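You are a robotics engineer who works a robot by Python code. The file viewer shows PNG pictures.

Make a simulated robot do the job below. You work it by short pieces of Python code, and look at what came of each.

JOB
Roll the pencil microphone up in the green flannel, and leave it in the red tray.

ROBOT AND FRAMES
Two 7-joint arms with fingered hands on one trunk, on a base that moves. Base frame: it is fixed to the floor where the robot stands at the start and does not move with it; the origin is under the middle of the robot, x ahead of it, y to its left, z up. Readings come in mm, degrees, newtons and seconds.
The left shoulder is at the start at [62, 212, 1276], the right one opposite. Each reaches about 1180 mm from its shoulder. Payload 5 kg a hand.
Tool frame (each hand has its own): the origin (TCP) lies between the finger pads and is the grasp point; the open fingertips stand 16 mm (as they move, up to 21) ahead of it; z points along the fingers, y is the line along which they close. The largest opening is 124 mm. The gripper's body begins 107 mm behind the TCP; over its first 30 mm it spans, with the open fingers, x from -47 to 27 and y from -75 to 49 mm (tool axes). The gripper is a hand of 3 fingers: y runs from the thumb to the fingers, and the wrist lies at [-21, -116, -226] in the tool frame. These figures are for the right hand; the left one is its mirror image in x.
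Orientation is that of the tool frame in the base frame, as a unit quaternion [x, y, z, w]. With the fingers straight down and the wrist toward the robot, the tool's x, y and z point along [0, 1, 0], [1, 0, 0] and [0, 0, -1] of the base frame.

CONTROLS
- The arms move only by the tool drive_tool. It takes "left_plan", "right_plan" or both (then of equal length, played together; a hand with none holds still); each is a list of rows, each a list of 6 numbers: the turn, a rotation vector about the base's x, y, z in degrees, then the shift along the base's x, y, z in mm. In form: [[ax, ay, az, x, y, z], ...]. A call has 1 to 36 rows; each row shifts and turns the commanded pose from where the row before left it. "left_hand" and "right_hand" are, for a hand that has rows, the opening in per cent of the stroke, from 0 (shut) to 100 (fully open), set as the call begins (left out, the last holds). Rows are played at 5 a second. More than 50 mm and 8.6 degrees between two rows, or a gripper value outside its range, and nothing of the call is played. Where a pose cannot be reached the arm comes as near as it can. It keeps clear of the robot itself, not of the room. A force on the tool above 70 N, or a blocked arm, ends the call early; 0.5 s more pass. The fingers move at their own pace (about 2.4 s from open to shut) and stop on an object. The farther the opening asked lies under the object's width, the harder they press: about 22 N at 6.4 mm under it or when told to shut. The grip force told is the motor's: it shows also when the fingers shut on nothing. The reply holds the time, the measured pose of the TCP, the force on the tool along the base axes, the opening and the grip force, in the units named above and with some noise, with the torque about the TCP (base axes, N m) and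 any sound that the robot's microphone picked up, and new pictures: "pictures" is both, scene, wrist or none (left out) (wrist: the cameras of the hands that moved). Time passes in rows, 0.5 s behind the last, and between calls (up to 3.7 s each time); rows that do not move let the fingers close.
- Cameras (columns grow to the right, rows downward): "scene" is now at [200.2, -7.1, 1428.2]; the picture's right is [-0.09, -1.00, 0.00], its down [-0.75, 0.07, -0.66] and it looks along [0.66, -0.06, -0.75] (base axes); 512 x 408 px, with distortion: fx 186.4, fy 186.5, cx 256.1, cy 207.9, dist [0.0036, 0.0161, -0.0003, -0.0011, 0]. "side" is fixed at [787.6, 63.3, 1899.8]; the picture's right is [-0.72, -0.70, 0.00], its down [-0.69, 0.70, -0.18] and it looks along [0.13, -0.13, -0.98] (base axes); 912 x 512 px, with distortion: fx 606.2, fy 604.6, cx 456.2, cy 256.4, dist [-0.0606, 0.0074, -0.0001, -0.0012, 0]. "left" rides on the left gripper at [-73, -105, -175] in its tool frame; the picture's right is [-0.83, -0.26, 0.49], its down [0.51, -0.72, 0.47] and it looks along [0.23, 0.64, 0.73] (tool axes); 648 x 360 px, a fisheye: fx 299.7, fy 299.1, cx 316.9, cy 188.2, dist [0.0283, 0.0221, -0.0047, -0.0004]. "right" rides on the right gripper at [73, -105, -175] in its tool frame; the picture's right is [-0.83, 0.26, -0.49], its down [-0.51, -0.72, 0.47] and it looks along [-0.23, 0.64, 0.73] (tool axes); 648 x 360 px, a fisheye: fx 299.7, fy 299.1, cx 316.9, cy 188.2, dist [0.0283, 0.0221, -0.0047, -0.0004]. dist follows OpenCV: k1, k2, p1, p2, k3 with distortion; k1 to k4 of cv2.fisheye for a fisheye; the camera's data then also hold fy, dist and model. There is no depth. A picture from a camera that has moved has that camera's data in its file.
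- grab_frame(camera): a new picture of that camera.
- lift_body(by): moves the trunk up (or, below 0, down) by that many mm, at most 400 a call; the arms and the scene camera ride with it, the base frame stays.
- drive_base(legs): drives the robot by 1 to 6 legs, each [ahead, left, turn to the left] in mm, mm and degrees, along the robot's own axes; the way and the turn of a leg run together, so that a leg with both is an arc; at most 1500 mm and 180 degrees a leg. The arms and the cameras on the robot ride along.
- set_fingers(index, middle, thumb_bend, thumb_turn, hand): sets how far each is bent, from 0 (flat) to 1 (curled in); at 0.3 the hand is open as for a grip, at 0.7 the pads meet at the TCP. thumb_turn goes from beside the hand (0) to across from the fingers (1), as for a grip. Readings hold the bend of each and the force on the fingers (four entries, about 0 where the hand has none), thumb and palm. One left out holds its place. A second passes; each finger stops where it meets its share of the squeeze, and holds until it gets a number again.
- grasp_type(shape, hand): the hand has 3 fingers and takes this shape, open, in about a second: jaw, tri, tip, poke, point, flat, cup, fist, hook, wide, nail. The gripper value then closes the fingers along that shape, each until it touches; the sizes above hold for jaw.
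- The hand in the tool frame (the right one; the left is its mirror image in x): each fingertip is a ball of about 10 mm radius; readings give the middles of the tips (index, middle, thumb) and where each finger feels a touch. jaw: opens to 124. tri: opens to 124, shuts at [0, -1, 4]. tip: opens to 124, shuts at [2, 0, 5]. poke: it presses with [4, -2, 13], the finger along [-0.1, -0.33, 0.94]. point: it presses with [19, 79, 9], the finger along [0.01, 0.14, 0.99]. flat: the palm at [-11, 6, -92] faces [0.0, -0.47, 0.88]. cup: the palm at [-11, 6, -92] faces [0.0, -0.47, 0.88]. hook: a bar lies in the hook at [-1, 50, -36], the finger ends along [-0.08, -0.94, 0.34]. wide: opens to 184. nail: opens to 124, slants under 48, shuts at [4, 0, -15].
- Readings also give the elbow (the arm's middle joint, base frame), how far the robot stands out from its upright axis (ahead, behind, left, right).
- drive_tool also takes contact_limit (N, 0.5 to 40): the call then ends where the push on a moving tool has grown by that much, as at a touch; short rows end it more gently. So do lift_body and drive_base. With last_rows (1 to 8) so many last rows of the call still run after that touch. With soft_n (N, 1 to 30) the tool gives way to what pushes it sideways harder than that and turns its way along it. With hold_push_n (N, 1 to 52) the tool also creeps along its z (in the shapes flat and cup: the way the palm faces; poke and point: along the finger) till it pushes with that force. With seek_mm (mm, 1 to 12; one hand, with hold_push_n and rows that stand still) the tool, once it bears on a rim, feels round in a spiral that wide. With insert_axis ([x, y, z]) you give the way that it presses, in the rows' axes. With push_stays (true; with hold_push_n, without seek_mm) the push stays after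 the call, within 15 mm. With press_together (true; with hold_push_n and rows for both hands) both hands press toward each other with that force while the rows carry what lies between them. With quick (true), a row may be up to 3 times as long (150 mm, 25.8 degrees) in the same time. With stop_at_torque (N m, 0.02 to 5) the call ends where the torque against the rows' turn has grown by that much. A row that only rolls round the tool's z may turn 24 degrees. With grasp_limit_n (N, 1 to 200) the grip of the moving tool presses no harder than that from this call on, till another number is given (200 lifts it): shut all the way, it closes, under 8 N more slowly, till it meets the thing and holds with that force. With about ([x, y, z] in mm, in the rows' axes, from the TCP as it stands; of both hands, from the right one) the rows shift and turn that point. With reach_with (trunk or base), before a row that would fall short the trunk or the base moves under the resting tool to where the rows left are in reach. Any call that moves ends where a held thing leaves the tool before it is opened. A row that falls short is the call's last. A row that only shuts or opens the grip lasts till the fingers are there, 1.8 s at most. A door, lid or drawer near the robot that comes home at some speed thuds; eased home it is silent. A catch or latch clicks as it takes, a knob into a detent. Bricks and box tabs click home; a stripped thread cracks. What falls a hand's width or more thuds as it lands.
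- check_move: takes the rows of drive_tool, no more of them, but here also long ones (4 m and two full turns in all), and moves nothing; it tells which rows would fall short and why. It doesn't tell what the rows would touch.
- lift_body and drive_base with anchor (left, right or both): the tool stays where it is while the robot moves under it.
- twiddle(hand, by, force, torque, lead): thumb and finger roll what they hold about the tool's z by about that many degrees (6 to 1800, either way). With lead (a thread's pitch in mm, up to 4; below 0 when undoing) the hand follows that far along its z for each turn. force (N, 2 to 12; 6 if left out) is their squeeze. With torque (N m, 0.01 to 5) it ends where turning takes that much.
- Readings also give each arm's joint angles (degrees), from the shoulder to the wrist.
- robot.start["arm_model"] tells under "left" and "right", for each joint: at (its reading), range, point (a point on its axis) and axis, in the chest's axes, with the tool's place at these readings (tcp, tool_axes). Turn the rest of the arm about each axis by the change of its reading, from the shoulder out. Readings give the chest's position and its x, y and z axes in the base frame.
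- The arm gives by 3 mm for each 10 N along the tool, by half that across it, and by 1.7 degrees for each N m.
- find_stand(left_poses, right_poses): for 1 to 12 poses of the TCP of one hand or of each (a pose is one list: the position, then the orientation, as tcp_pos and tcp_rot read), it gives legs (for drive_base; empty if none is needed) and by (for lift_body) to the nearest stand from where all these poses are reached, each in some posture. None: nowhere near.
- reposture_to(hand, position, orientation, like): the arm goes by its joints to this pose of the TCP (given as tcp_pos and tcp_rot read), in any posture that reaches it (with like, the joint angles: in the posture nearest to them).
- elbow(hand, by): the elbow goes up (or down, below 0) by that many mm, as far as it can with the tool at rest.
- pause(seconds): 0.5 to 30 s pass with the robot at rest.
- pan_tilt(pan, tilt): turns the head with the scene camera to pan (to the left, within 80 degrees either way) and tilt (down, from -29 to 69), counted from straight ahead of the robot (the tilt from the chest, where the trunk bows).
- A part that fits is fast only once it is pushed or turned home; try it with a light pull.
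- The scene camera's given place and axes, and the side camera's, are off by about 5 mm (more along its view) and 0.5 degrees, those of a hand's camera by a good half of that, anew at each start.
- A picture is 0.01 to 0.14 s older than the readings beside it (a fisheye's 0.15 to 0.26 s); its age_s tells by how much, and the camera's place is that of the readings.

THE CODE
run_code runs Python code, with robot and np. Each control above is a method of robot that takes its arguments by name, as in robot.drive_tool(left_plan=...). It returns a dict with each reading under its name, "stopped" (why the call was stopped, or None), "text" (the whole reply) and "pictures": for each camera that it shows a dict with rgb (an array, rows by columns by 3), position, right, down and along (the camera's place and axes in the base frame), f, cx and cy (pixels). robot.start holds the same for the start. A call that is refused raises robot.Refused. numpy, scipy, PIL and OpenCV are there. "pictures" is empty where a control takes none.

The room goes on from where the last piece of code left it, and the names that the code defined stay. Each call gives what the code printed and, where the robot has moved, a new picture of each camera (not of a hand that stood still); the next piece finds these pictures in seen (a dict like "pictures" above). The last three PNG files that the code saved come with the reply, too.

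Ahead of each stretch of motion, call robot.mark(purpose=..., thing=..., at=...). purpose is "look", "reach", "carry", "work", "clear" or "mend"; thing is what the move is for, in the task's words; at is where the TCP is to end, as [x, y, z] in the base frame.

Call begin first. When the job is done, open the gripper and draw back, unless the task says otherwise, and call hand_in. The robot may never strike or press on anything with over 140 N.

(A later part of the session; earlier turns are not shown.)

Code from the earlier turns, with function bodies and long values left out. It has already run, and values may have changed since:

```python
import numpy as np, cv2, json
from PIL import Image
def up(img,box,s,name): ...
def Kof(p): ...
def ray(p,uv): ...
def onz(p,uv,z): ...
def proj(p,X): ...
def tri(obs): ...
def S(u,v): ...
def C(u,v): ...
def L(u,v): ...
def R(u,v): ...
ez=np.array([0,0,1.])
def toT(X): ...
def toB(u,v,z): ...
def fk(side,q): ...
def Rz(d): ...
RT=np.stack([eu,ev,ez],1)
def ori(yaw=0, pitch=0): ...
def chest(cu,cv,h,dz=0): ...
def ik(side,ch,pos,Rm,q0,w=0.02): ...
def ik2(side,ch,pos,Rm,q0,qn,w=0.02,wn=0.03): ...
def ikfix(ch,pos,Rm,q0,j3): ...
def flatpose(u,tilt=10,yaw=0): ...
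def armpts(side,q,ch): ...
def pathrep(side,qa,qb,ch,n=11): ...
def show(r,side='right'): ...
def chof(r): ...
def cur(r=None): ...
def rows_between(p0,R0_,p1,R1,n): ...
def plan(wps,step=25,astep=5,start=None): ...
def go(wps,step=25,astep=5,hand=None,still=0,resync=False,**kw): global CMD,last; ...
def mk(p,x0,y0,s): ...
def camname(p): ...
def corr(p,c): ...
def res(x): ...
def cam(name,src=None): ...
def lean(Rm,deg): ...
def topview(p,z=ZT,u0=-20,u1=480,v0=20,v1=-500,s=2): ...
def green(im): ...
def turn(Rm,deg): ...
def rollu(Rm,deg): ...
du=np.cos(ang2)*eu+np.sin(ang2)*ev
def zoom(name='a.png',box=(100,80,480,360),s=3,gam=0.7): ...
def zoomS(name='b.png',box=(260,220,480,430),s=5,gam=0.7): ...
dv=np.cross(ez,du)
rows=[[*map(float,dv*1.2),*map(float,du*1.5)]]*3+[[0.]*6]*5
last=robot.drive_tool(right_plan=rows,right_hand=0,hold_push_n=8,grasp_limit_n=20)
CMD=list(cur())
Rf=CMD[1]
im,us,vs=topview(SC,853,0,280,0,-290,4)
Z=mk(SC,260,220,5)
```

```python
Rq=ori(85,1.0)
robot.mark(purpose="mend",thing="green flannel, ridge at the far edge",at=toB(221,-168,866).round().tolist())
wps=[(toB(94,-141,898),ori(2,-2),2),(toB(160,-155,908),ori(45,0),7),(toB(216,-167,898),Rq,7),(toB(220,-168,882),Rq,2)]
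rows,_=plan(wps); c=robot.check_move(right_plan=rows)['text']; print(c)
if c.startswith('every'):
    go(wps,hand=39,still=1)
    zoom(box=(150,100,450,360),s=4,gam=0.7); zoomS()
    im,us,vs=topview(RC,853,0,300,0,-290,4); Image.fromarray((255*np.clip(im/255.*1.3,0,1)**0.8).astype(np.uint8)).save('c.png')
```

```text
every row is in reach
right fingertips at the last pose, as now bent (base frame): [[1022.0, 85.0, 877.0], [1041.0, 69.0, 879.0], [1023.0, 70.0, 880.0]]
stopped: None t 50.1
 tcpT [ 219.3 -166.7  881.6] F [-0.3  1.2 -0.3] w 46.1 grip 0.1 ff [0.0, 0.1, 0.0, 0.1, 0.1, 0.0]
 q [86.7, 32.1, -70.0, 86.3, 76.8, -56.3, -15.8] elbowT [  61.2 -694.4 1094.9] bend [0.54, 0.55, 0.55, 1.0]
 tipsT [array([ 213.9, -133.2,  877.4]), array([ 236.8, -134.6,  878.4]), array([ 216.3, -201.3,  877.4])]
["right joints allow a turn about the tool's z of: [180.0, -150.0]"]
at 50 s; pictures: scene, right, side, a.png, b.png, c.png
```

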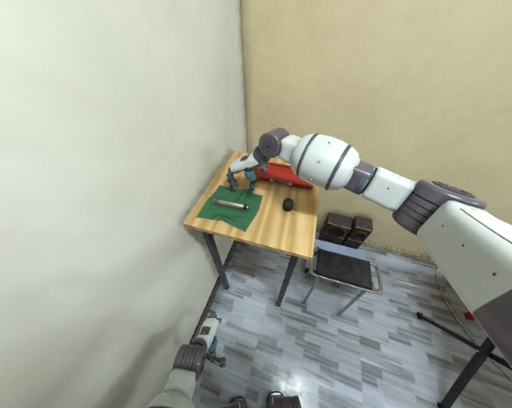

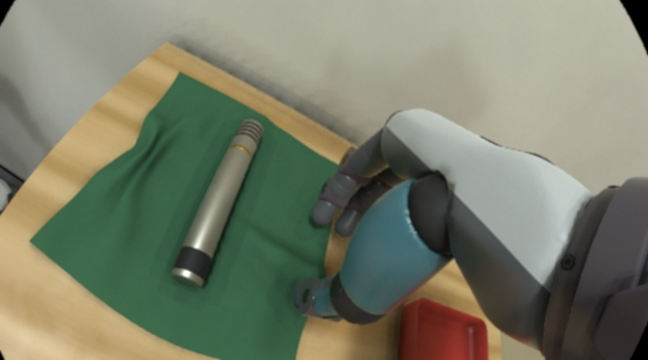

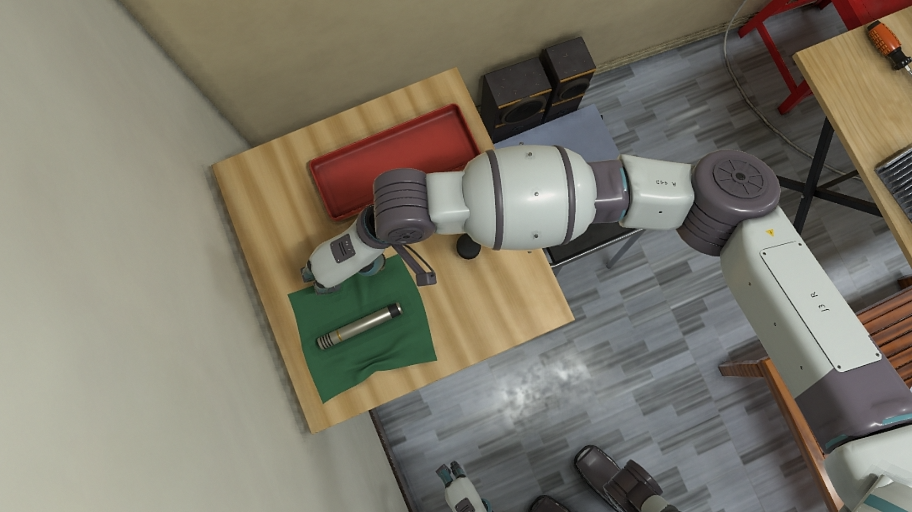

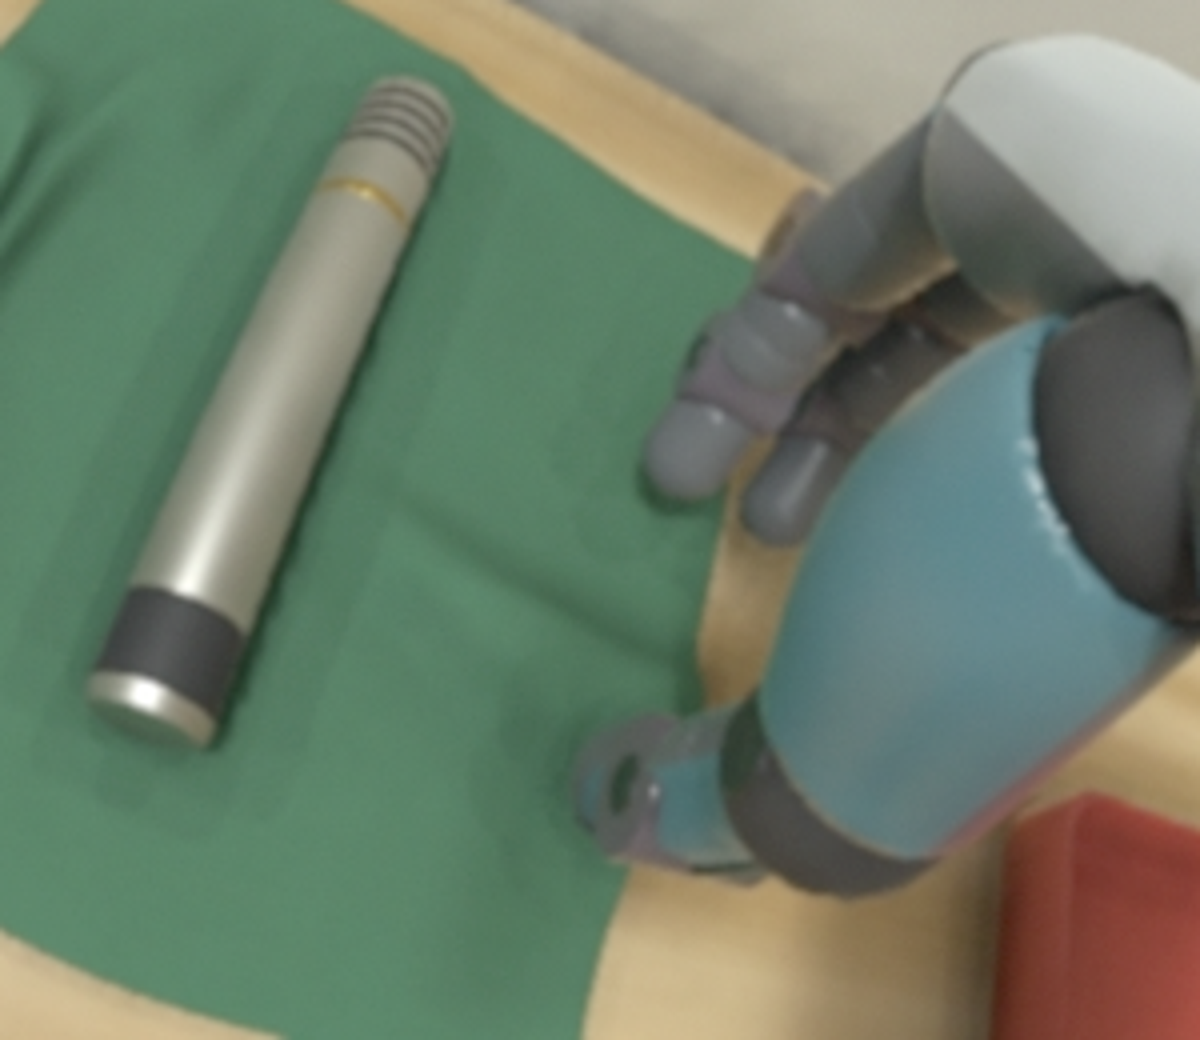

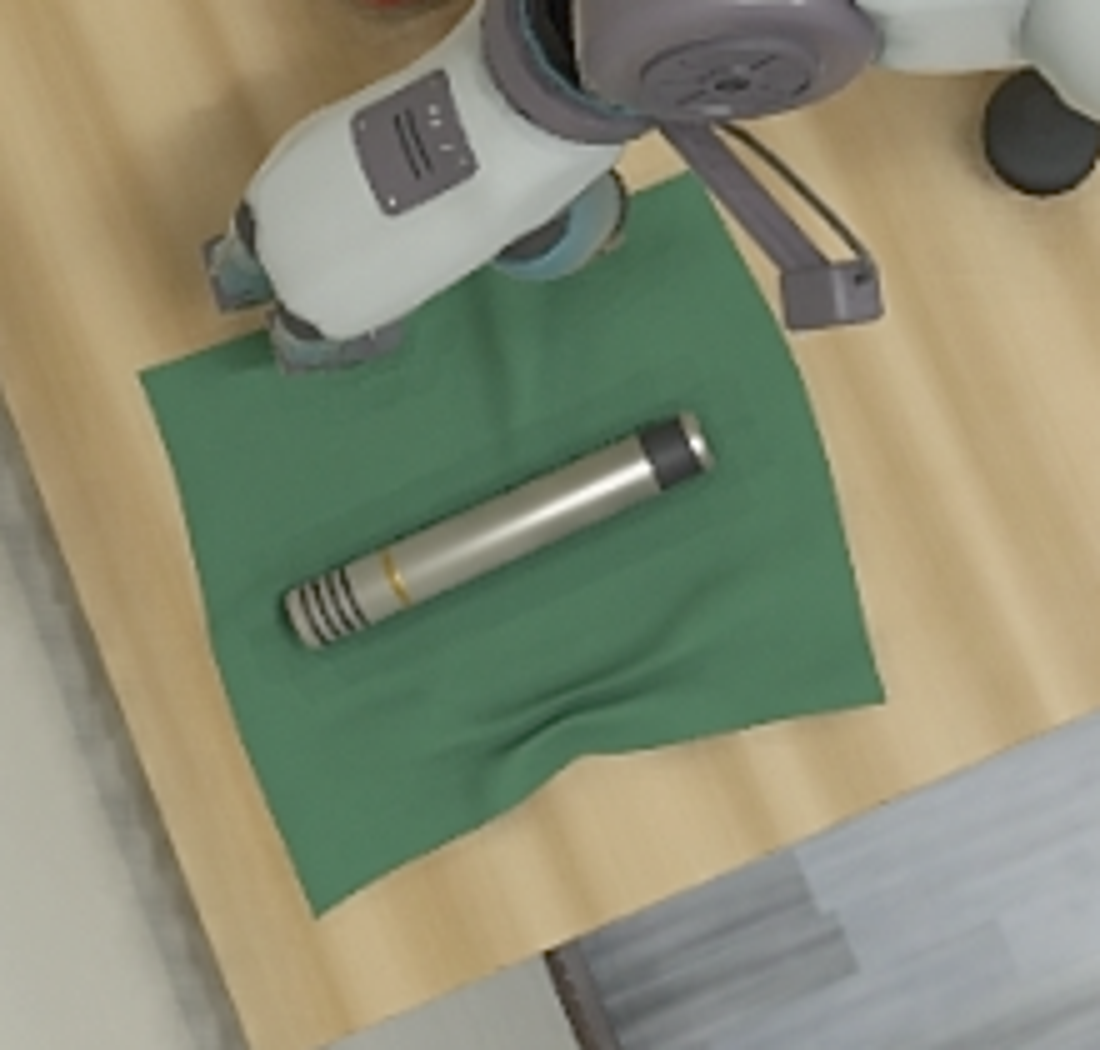

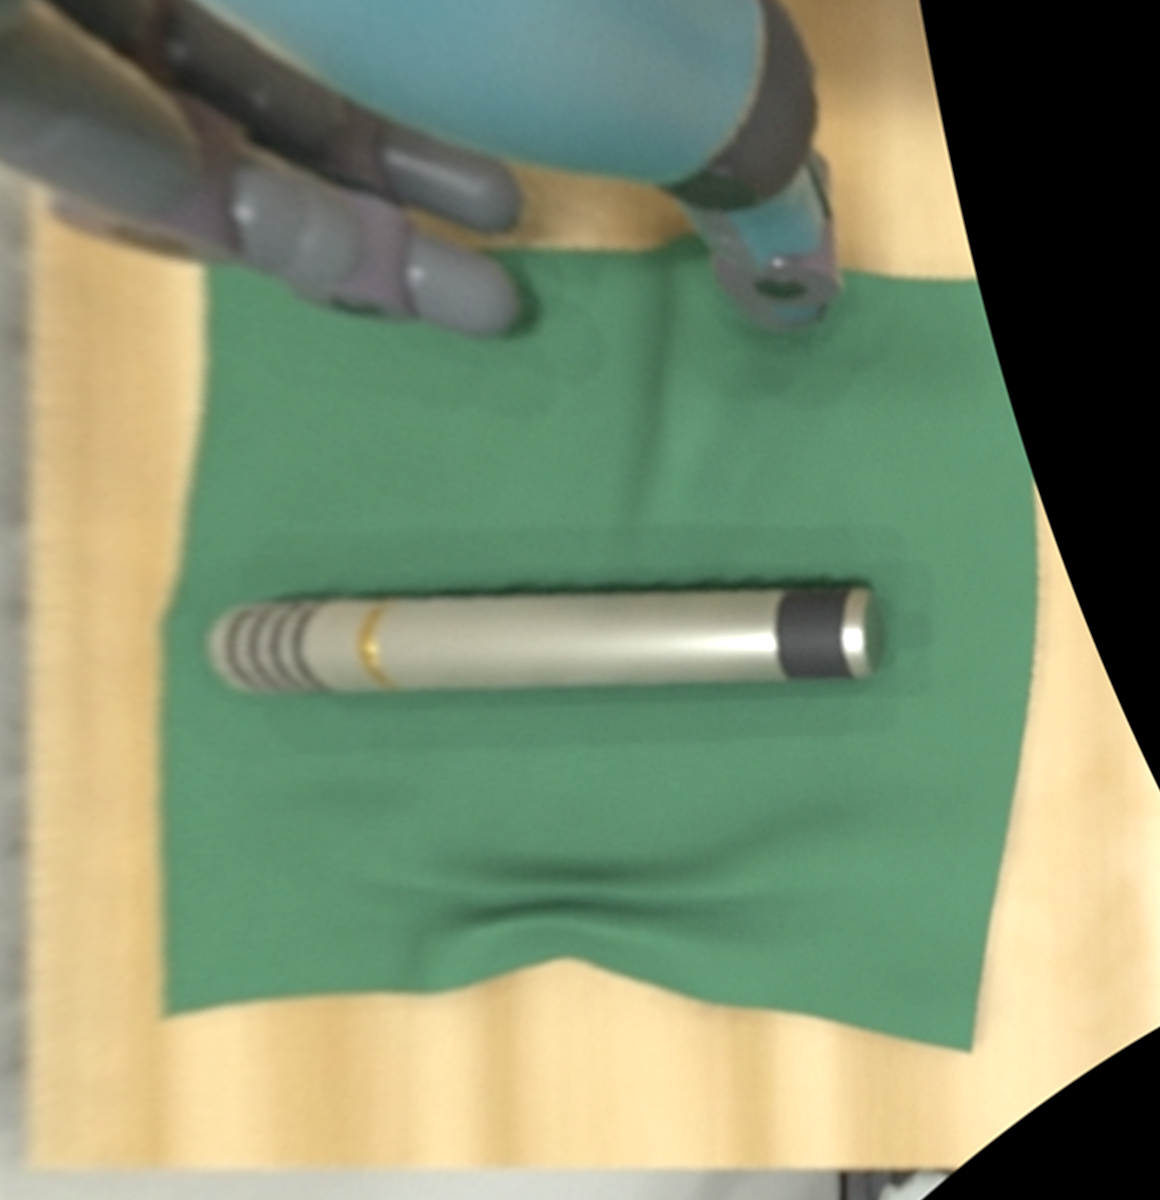

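```python
Rq=ori(85,0.3)
go([(toB(222,-168,871),Rq,2),(toB(222,-168,867),Rq,1)],still=4,hold_push_n=6); CMD=[cur()[0],Rq]
print(np.array(last['right_moment'])@RT*1000)
robot.mark(purpose="work",thing="pinch up the green flannel's far edge",at=toB(222,-168,866).round().tolist())
last=robot.drive_tool(right_plan=[[0.]*6]*4,right_hand=12,hold_push_n=6); show(last); CMD=[cur()[0],Rq]
print(np.array(last['right_moment'])@RT*1000,last['right_fingertips'])
zoom(box=(200,150,420,340),s=5,gam=0.7); zoomS()
```

```text
stopped: None t 51.7
 tcpT [ 222.7 -168.1  866.9] F [-0.   0.3  6.2] w 48.2 grip 0.1 ff [0.5, 0.0, 0.0, 0.1, 1.2, 0.0]
 q [86.0, 31.4, -70.2, 85.0, 76.0, -56.0, -16.6] elbowT [  60.8 -691.6 1088.8] bend [0.54, 0.55, 0.55, 1.0]
 tipsT [array([ 217.5, -133.1,  862.1]), array([ 240.3, -136.1,  863.4]), array([ 219.7, -202.8,  863. ])]
["right joints allow a turn about the tool's z of: [180.0, -150.0]"]
[-189.7   41.4   30. ]
stopped: None t 53.1
 tcpT [ 221.9 -166.6  864.6] F [-0.7  0.3  1.1] w 13.8 grip 10.5 ff [0.0, 0.1, 0.0, 0.0, 0.0, 0.0]
 q [85.8, 31.5, -70.2, 85.1, 76.0, -55.8, -16.6] elbowT [  57.2 -694.6 1089.7] bend [0.71, 0.7, 0.65, 1.0]
 tipsT [array([ 213.6, -155.7,  861.9]), array([ 237.8, -157.9,  861.6]), array([ 219.9, -175.9,  864.8])]
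[ 9.3  3.8 40. ] [[9.2, 10.1, 2.8], [-15.1, 10.1, 3.1], [1.2, -9.4, -0.3]]
at 53 s; pictures: scene, right, side, a.png, b.png
```

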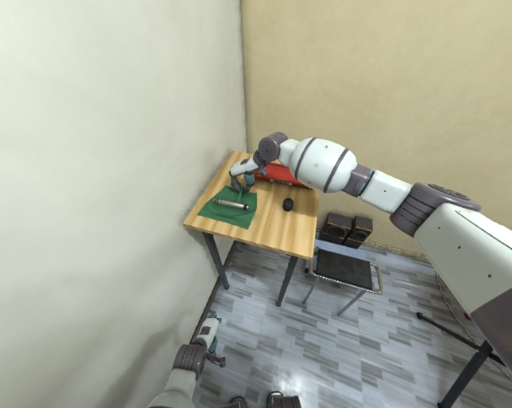

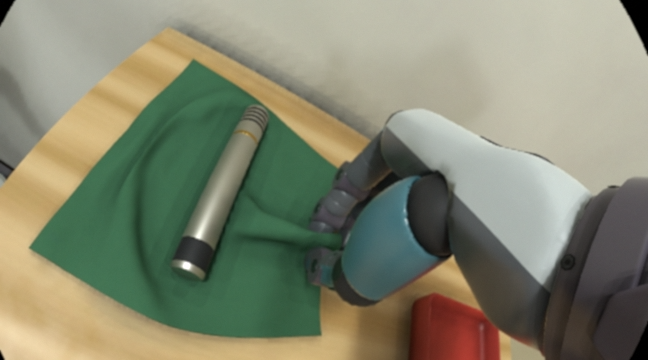

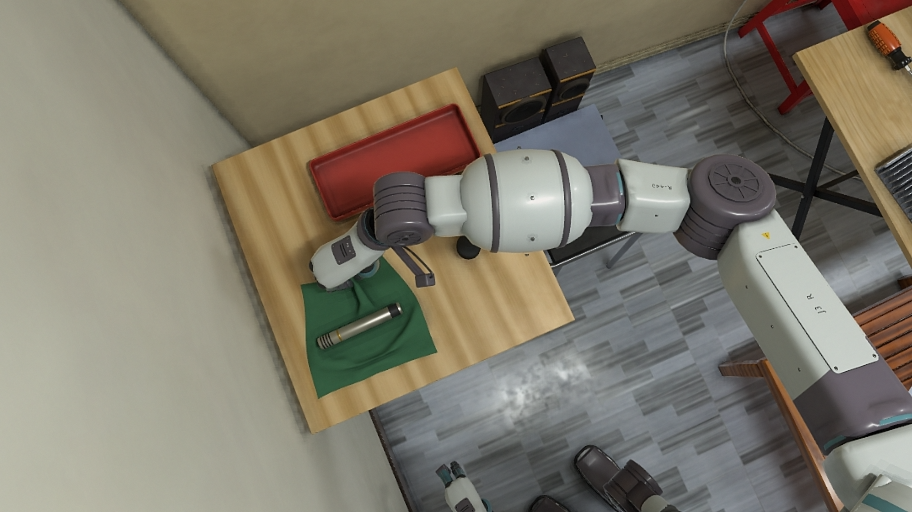

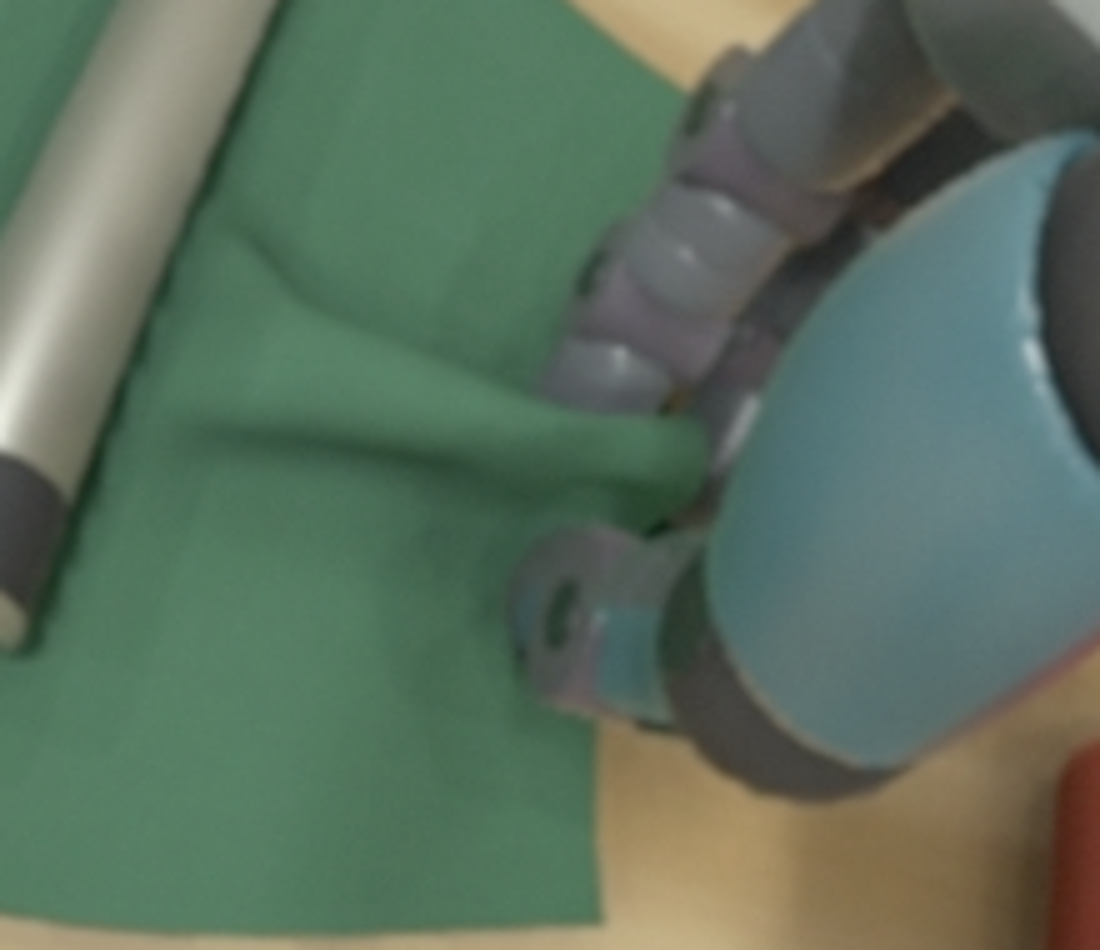

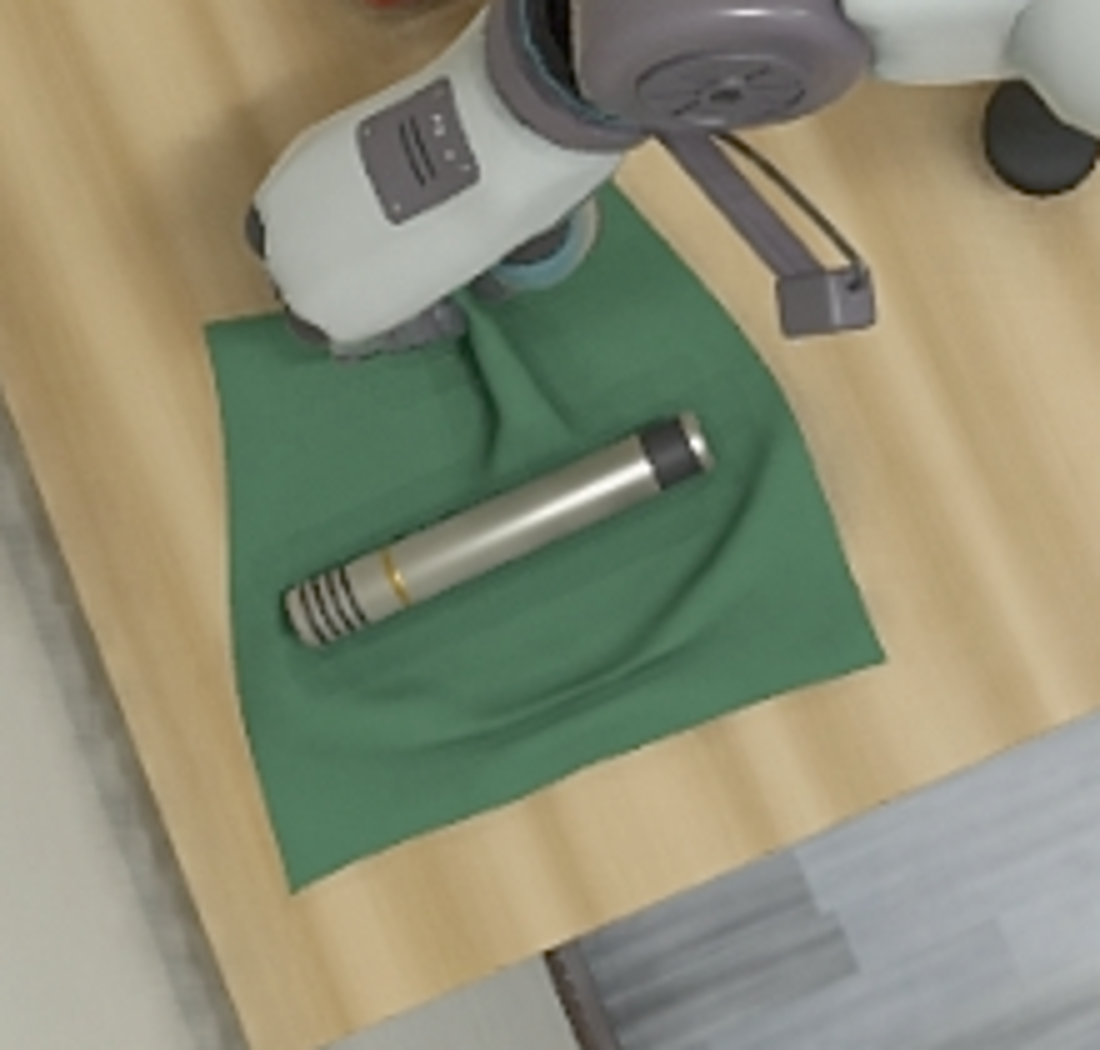

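```python
last=robot.drive_tool(right_plan=[[0.]*6]*3,right_hand=0,hold_push_n=3,grasp_limit_n=15); show(last); CMD=[cur()[0],Rq]
print(last['right_fingertips'])
robot.mark(purpose="work",thing="fold the green flannel's far edge over the microphone",at=toB(108,-152,872).round().tolist())
go([(toB(220,-166,876),Rq,2),(toB(210,-164,897),lean(Rq,5),2),(toB(192,-161,915),lean(Rq,12),2)],still=1)
zoom(box=(60,20,480,360),s=3,gam=0.7); zoomS()
```

```text
stopped: None t 54.4
 tcpT [ 221.7 -166.2  865. ] F [ 0.6 -0.4  2.9] w 6.3 grip 15.0 ff [0.1, 0.1, 0.0, 0.0, 0.0, 0.0]
 q [85.8, 31.5, -70.1, 85.1, 76.1, -55.7, -16.6] elbowT [  56.  -693.3 1088.7] bend [0.71, 0.71, 0.68, 1.0]
 tipsT [array([ 214.4, -156.5,  860.9]), array([ 237.3, -161.6,  860.9]), array([ 220.7, -175.4,  863.8])]
[[8.2, 9.0, 4.2], [-15.1, 6.0, 4.2], [0.2, -9.2, 1.1]]
stopped: None t 56.3
 tcpT [ 192.1 -161.   912.9] F [-0.1 -0.2 -0.4] w 0.0 grip 15.0 ff [0.0, 0.0, 0.1, 0.1, 0.0, 0.0]
 q [87.6, 34.0, -71.6, 98.5, 60.0, -57.1, -4.3] elbowT [  62.2 -710.9 1103.1] bend [0.7, 0.72, 0.71, 1.0]
 tipsT [array([ 185.6, -151.3,  905.9]), array([ 207.3, -159.9,  914.4]), array([ 192.5, -169.8,  910.7])]
["right joints allow a turn about the tool's z of: [110.0, -170.0]"]
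at 57 s; pictures: scene, right, side, a.png, b.png
```

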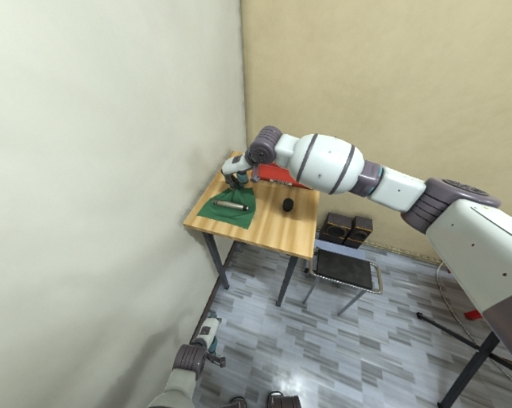

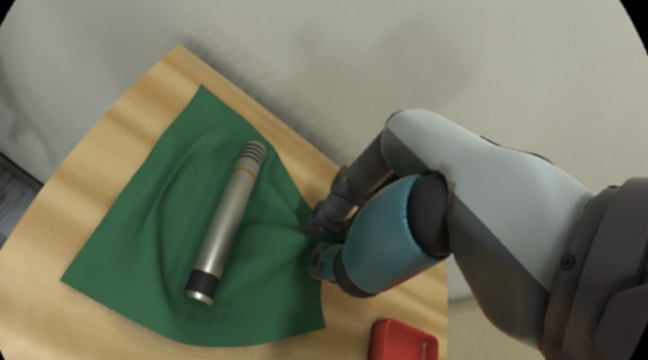

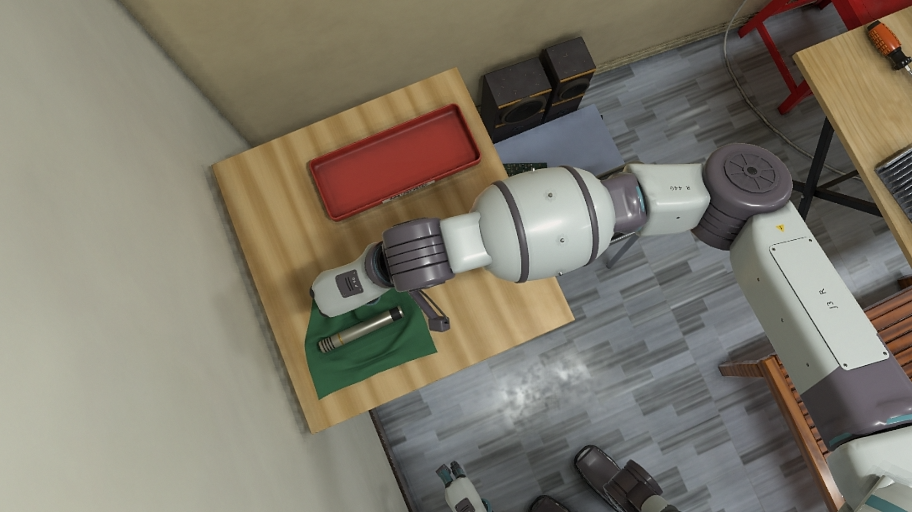

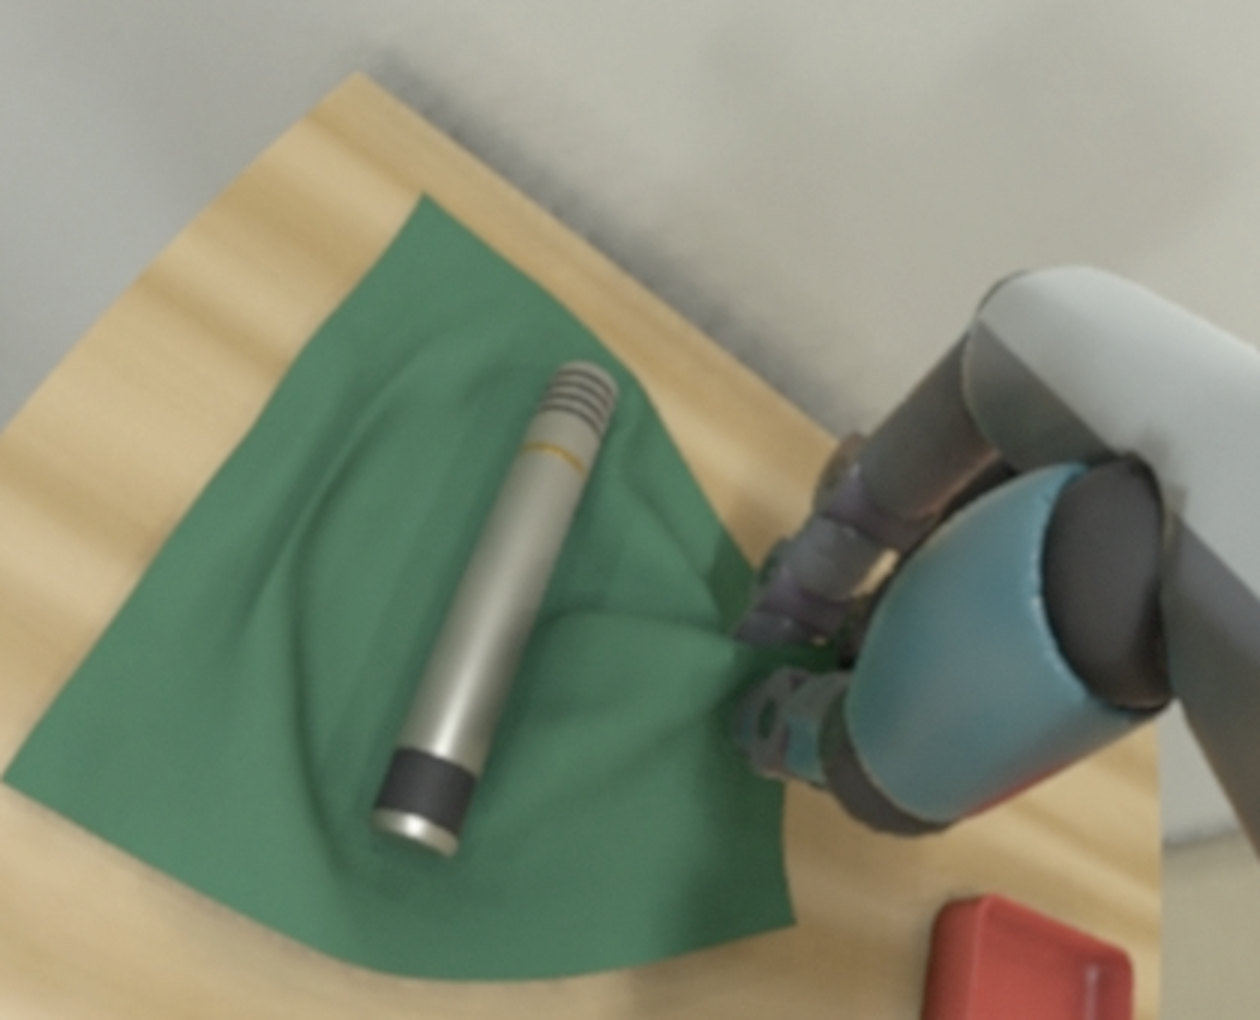

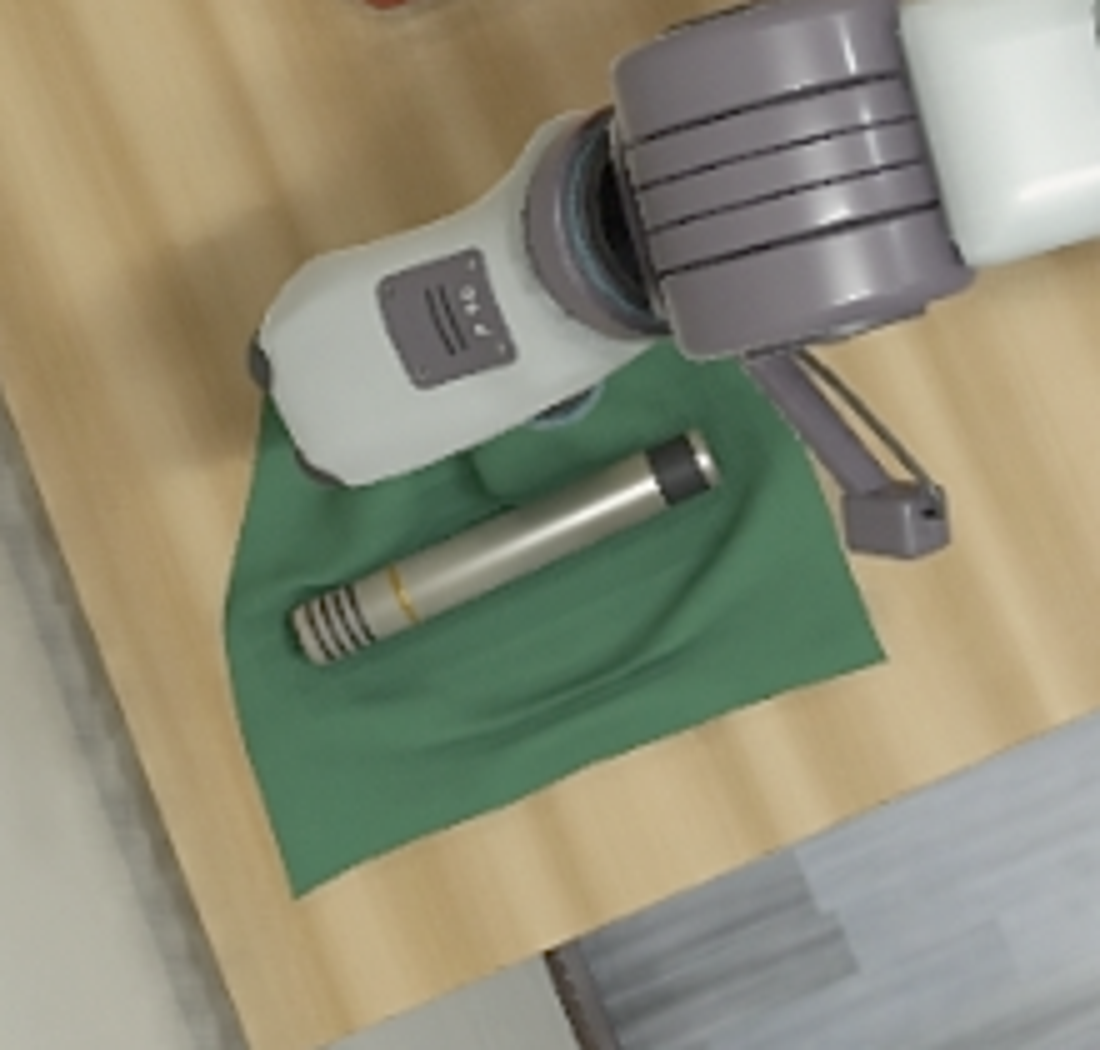

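```python
wps=[(toB(165,-157,928),lean(Rq,18),2),(toB(135,-154,928),lean(Rq,24),2),(toB(108,-152,912),lean(Rq,30),2),(toB(92,-151,890),lean(Rq,34),2)]
rows,_=plan(wps); c=robot.check_move(right_plan=rows)['text']; print(c)
if c.startswith('every'):
    go(wps,still=1)
    zoom(box=(100,60,520,360),s=3,gam=0.7); zoomS()
```

```text
every row is in reach
right fingertips at the last pose, as now bent (base frame): [[914.0, 146.0, 880.0], [927.0, 129.0, 896.0], [912.0, 127.0, 886.0]]
stopped: None t 60.5
 tcpT [  91.3 -152.7  888.9] F [-0.8  0.3 -0.3] w 0.0 grip 14.8 ff [0.1, 0.1, 0.0, 0.0, 0.0, 0.1]
 q [81.2, 32.5, -79.0, 117.0, 20.5, -65.4, 13.5] elbowT [  40.5 -708.1 1053.7] bend [0.7, 0.72, 0.71, 1.0]
 tipsT [array([  87.9, -143.1,  880. ]), array([ 106.4, -152.9,  896.8]), array([  92.1, -159.5,  886.9])]
["right joints allow a turn about the tool's z of: [160.0, -230.0]"]
at 61 s; pictures: scene, right, side, a.png, b.png
```

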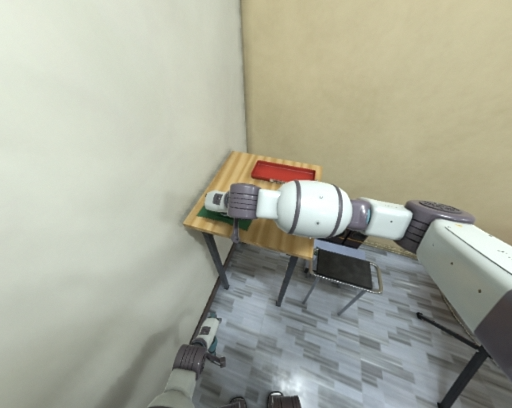

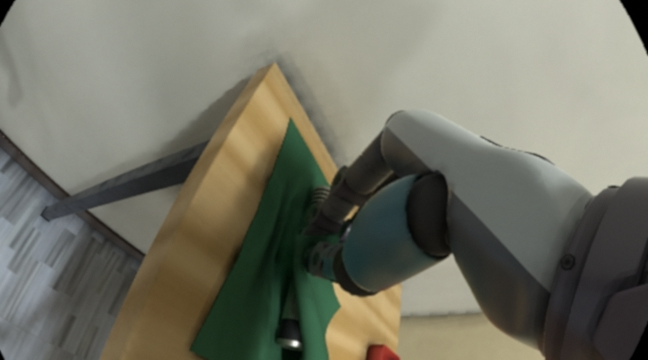

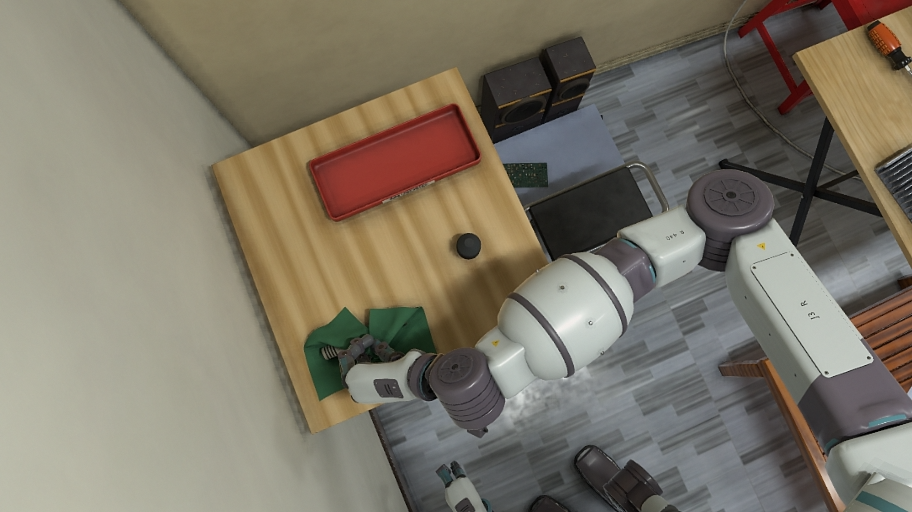

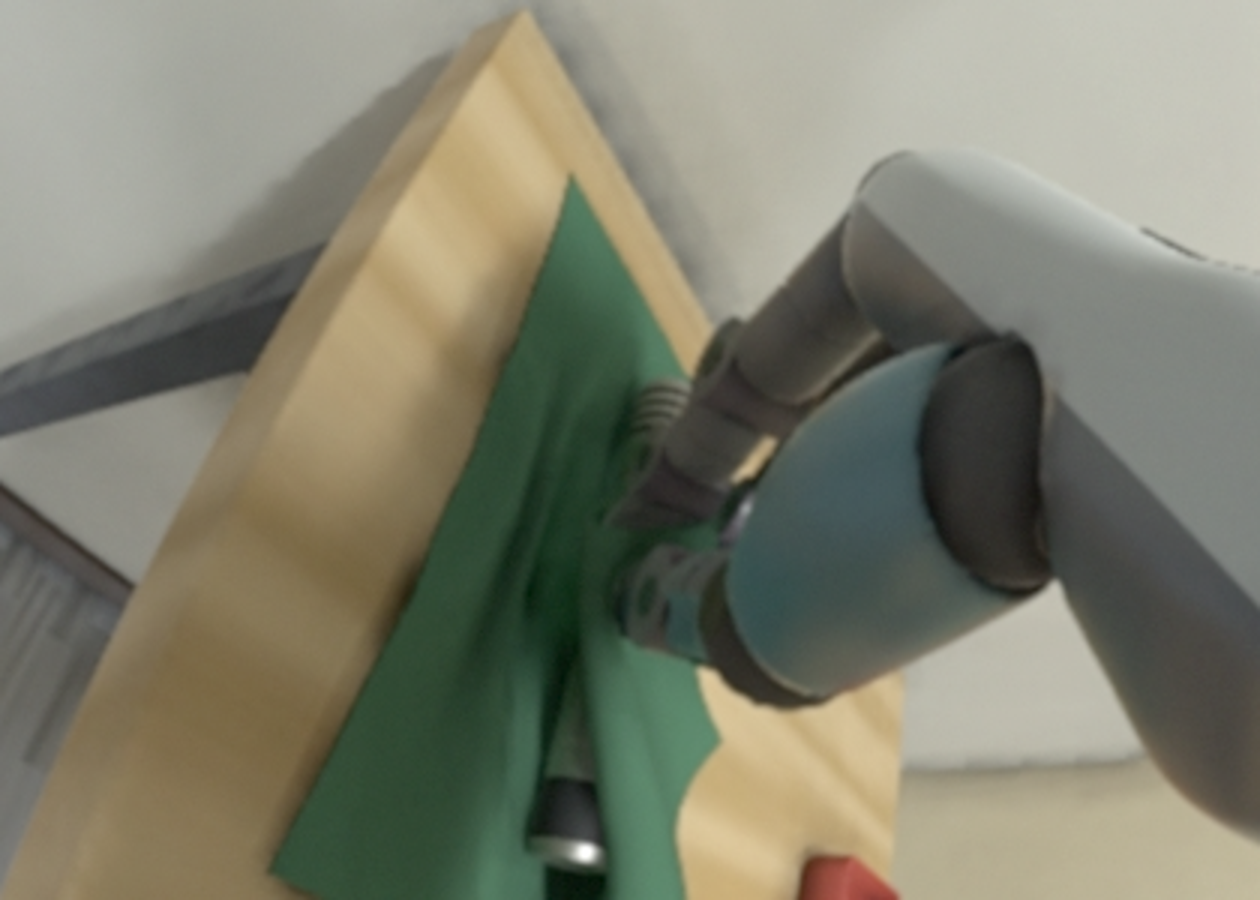

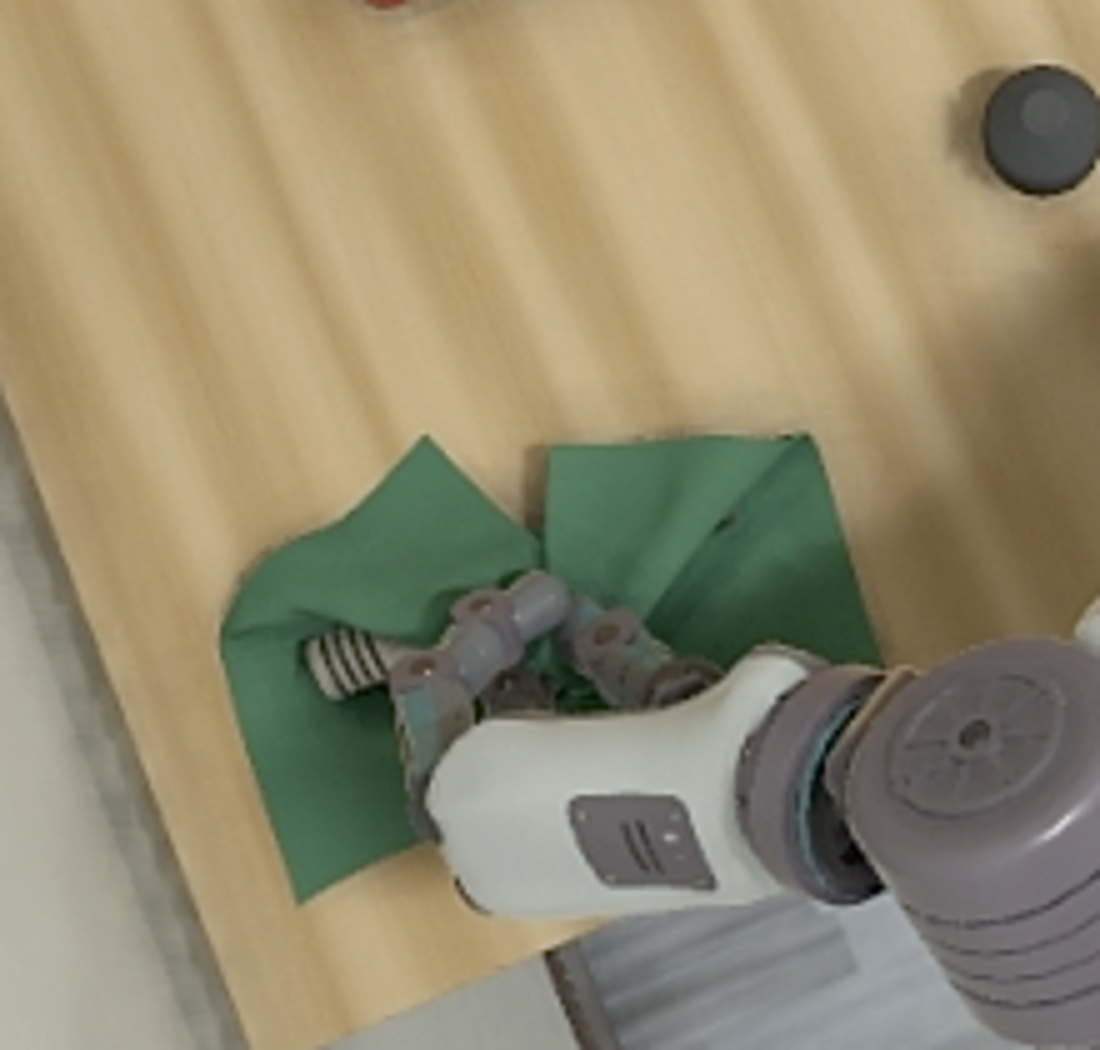

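```python
Rl=lean(Rq,34)
go([(toB(88,-151,875),Rl,2)])
robot.mark(purpose="clear",thing="green flannel, folded edge",at=toB(130,-160,935).round().tolist())
go([(toB(88,-151,875),Rl,3),(toB(88,-152,890),Rl,2),(toB(105,-156,920),lean(Rq,22),3),(toB(165,-160,935),lean(Rq,0),5)],hand=35,still=1)
zoom(box=(60,60,440,360),s=3,gam=0.7); zoomS()
im,us,vs=topview(RC,860,0,260,0,-290,4); Image.fromarray((255*np.clip(im/255.*1.3,0,1)**0.8).astype(np.uint8)).save('c.png')
```

```text
stopped: None t 61.3
 tcpT [  87.4 -151.7  874.1] F [-0.  -0.4  1.5] w 0.0 grip 15.2 ff [0.1, 0.0, 0.0, 0.1, 0.0, 0.0]
 q [79.9, 32.3, -79.4, 116.5, 18.9, -64.8, 13.8] elbowT [  35.7 -709.9 1047.2] bend [0.7, 0.72, 0.71, 1.0]
 tipsT [array([  84.1, -142.1,  865.1]), array([ 102.5, -151.9,  882. ]), array([  88.3, -158.5,  872.1])]
["right joints allow a turn about the tool's z of: [160.0, -230.0]"]
stopped: None t 65.6
 tcpT [ 164.1 -161.3  934.6] F [-0.   0.5 -0.2] w 44.3 grip 0.1 ff [0.0, 0.1, 0.1, 0.1, 0.1, 0.0]
 q [88.4, 33.4, -69.1, 96.4, 73.1, -61.1, -5.6] elbowT [  64.9 -707.9 1107.9] bend [0.56, 0.56, 0.56, 1.0]
 tipsT [array([ 159. , -129.8,  930.1]), array([ 181.8, -130.8,  930.8]), array([ 160.7, -194.8,  930.8])]
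["right joints allow a turn about the tool's z of: [170.0, -160.0]"]
at 66 s; pictures: scene, right, side, a.png, b.png, c.png
```

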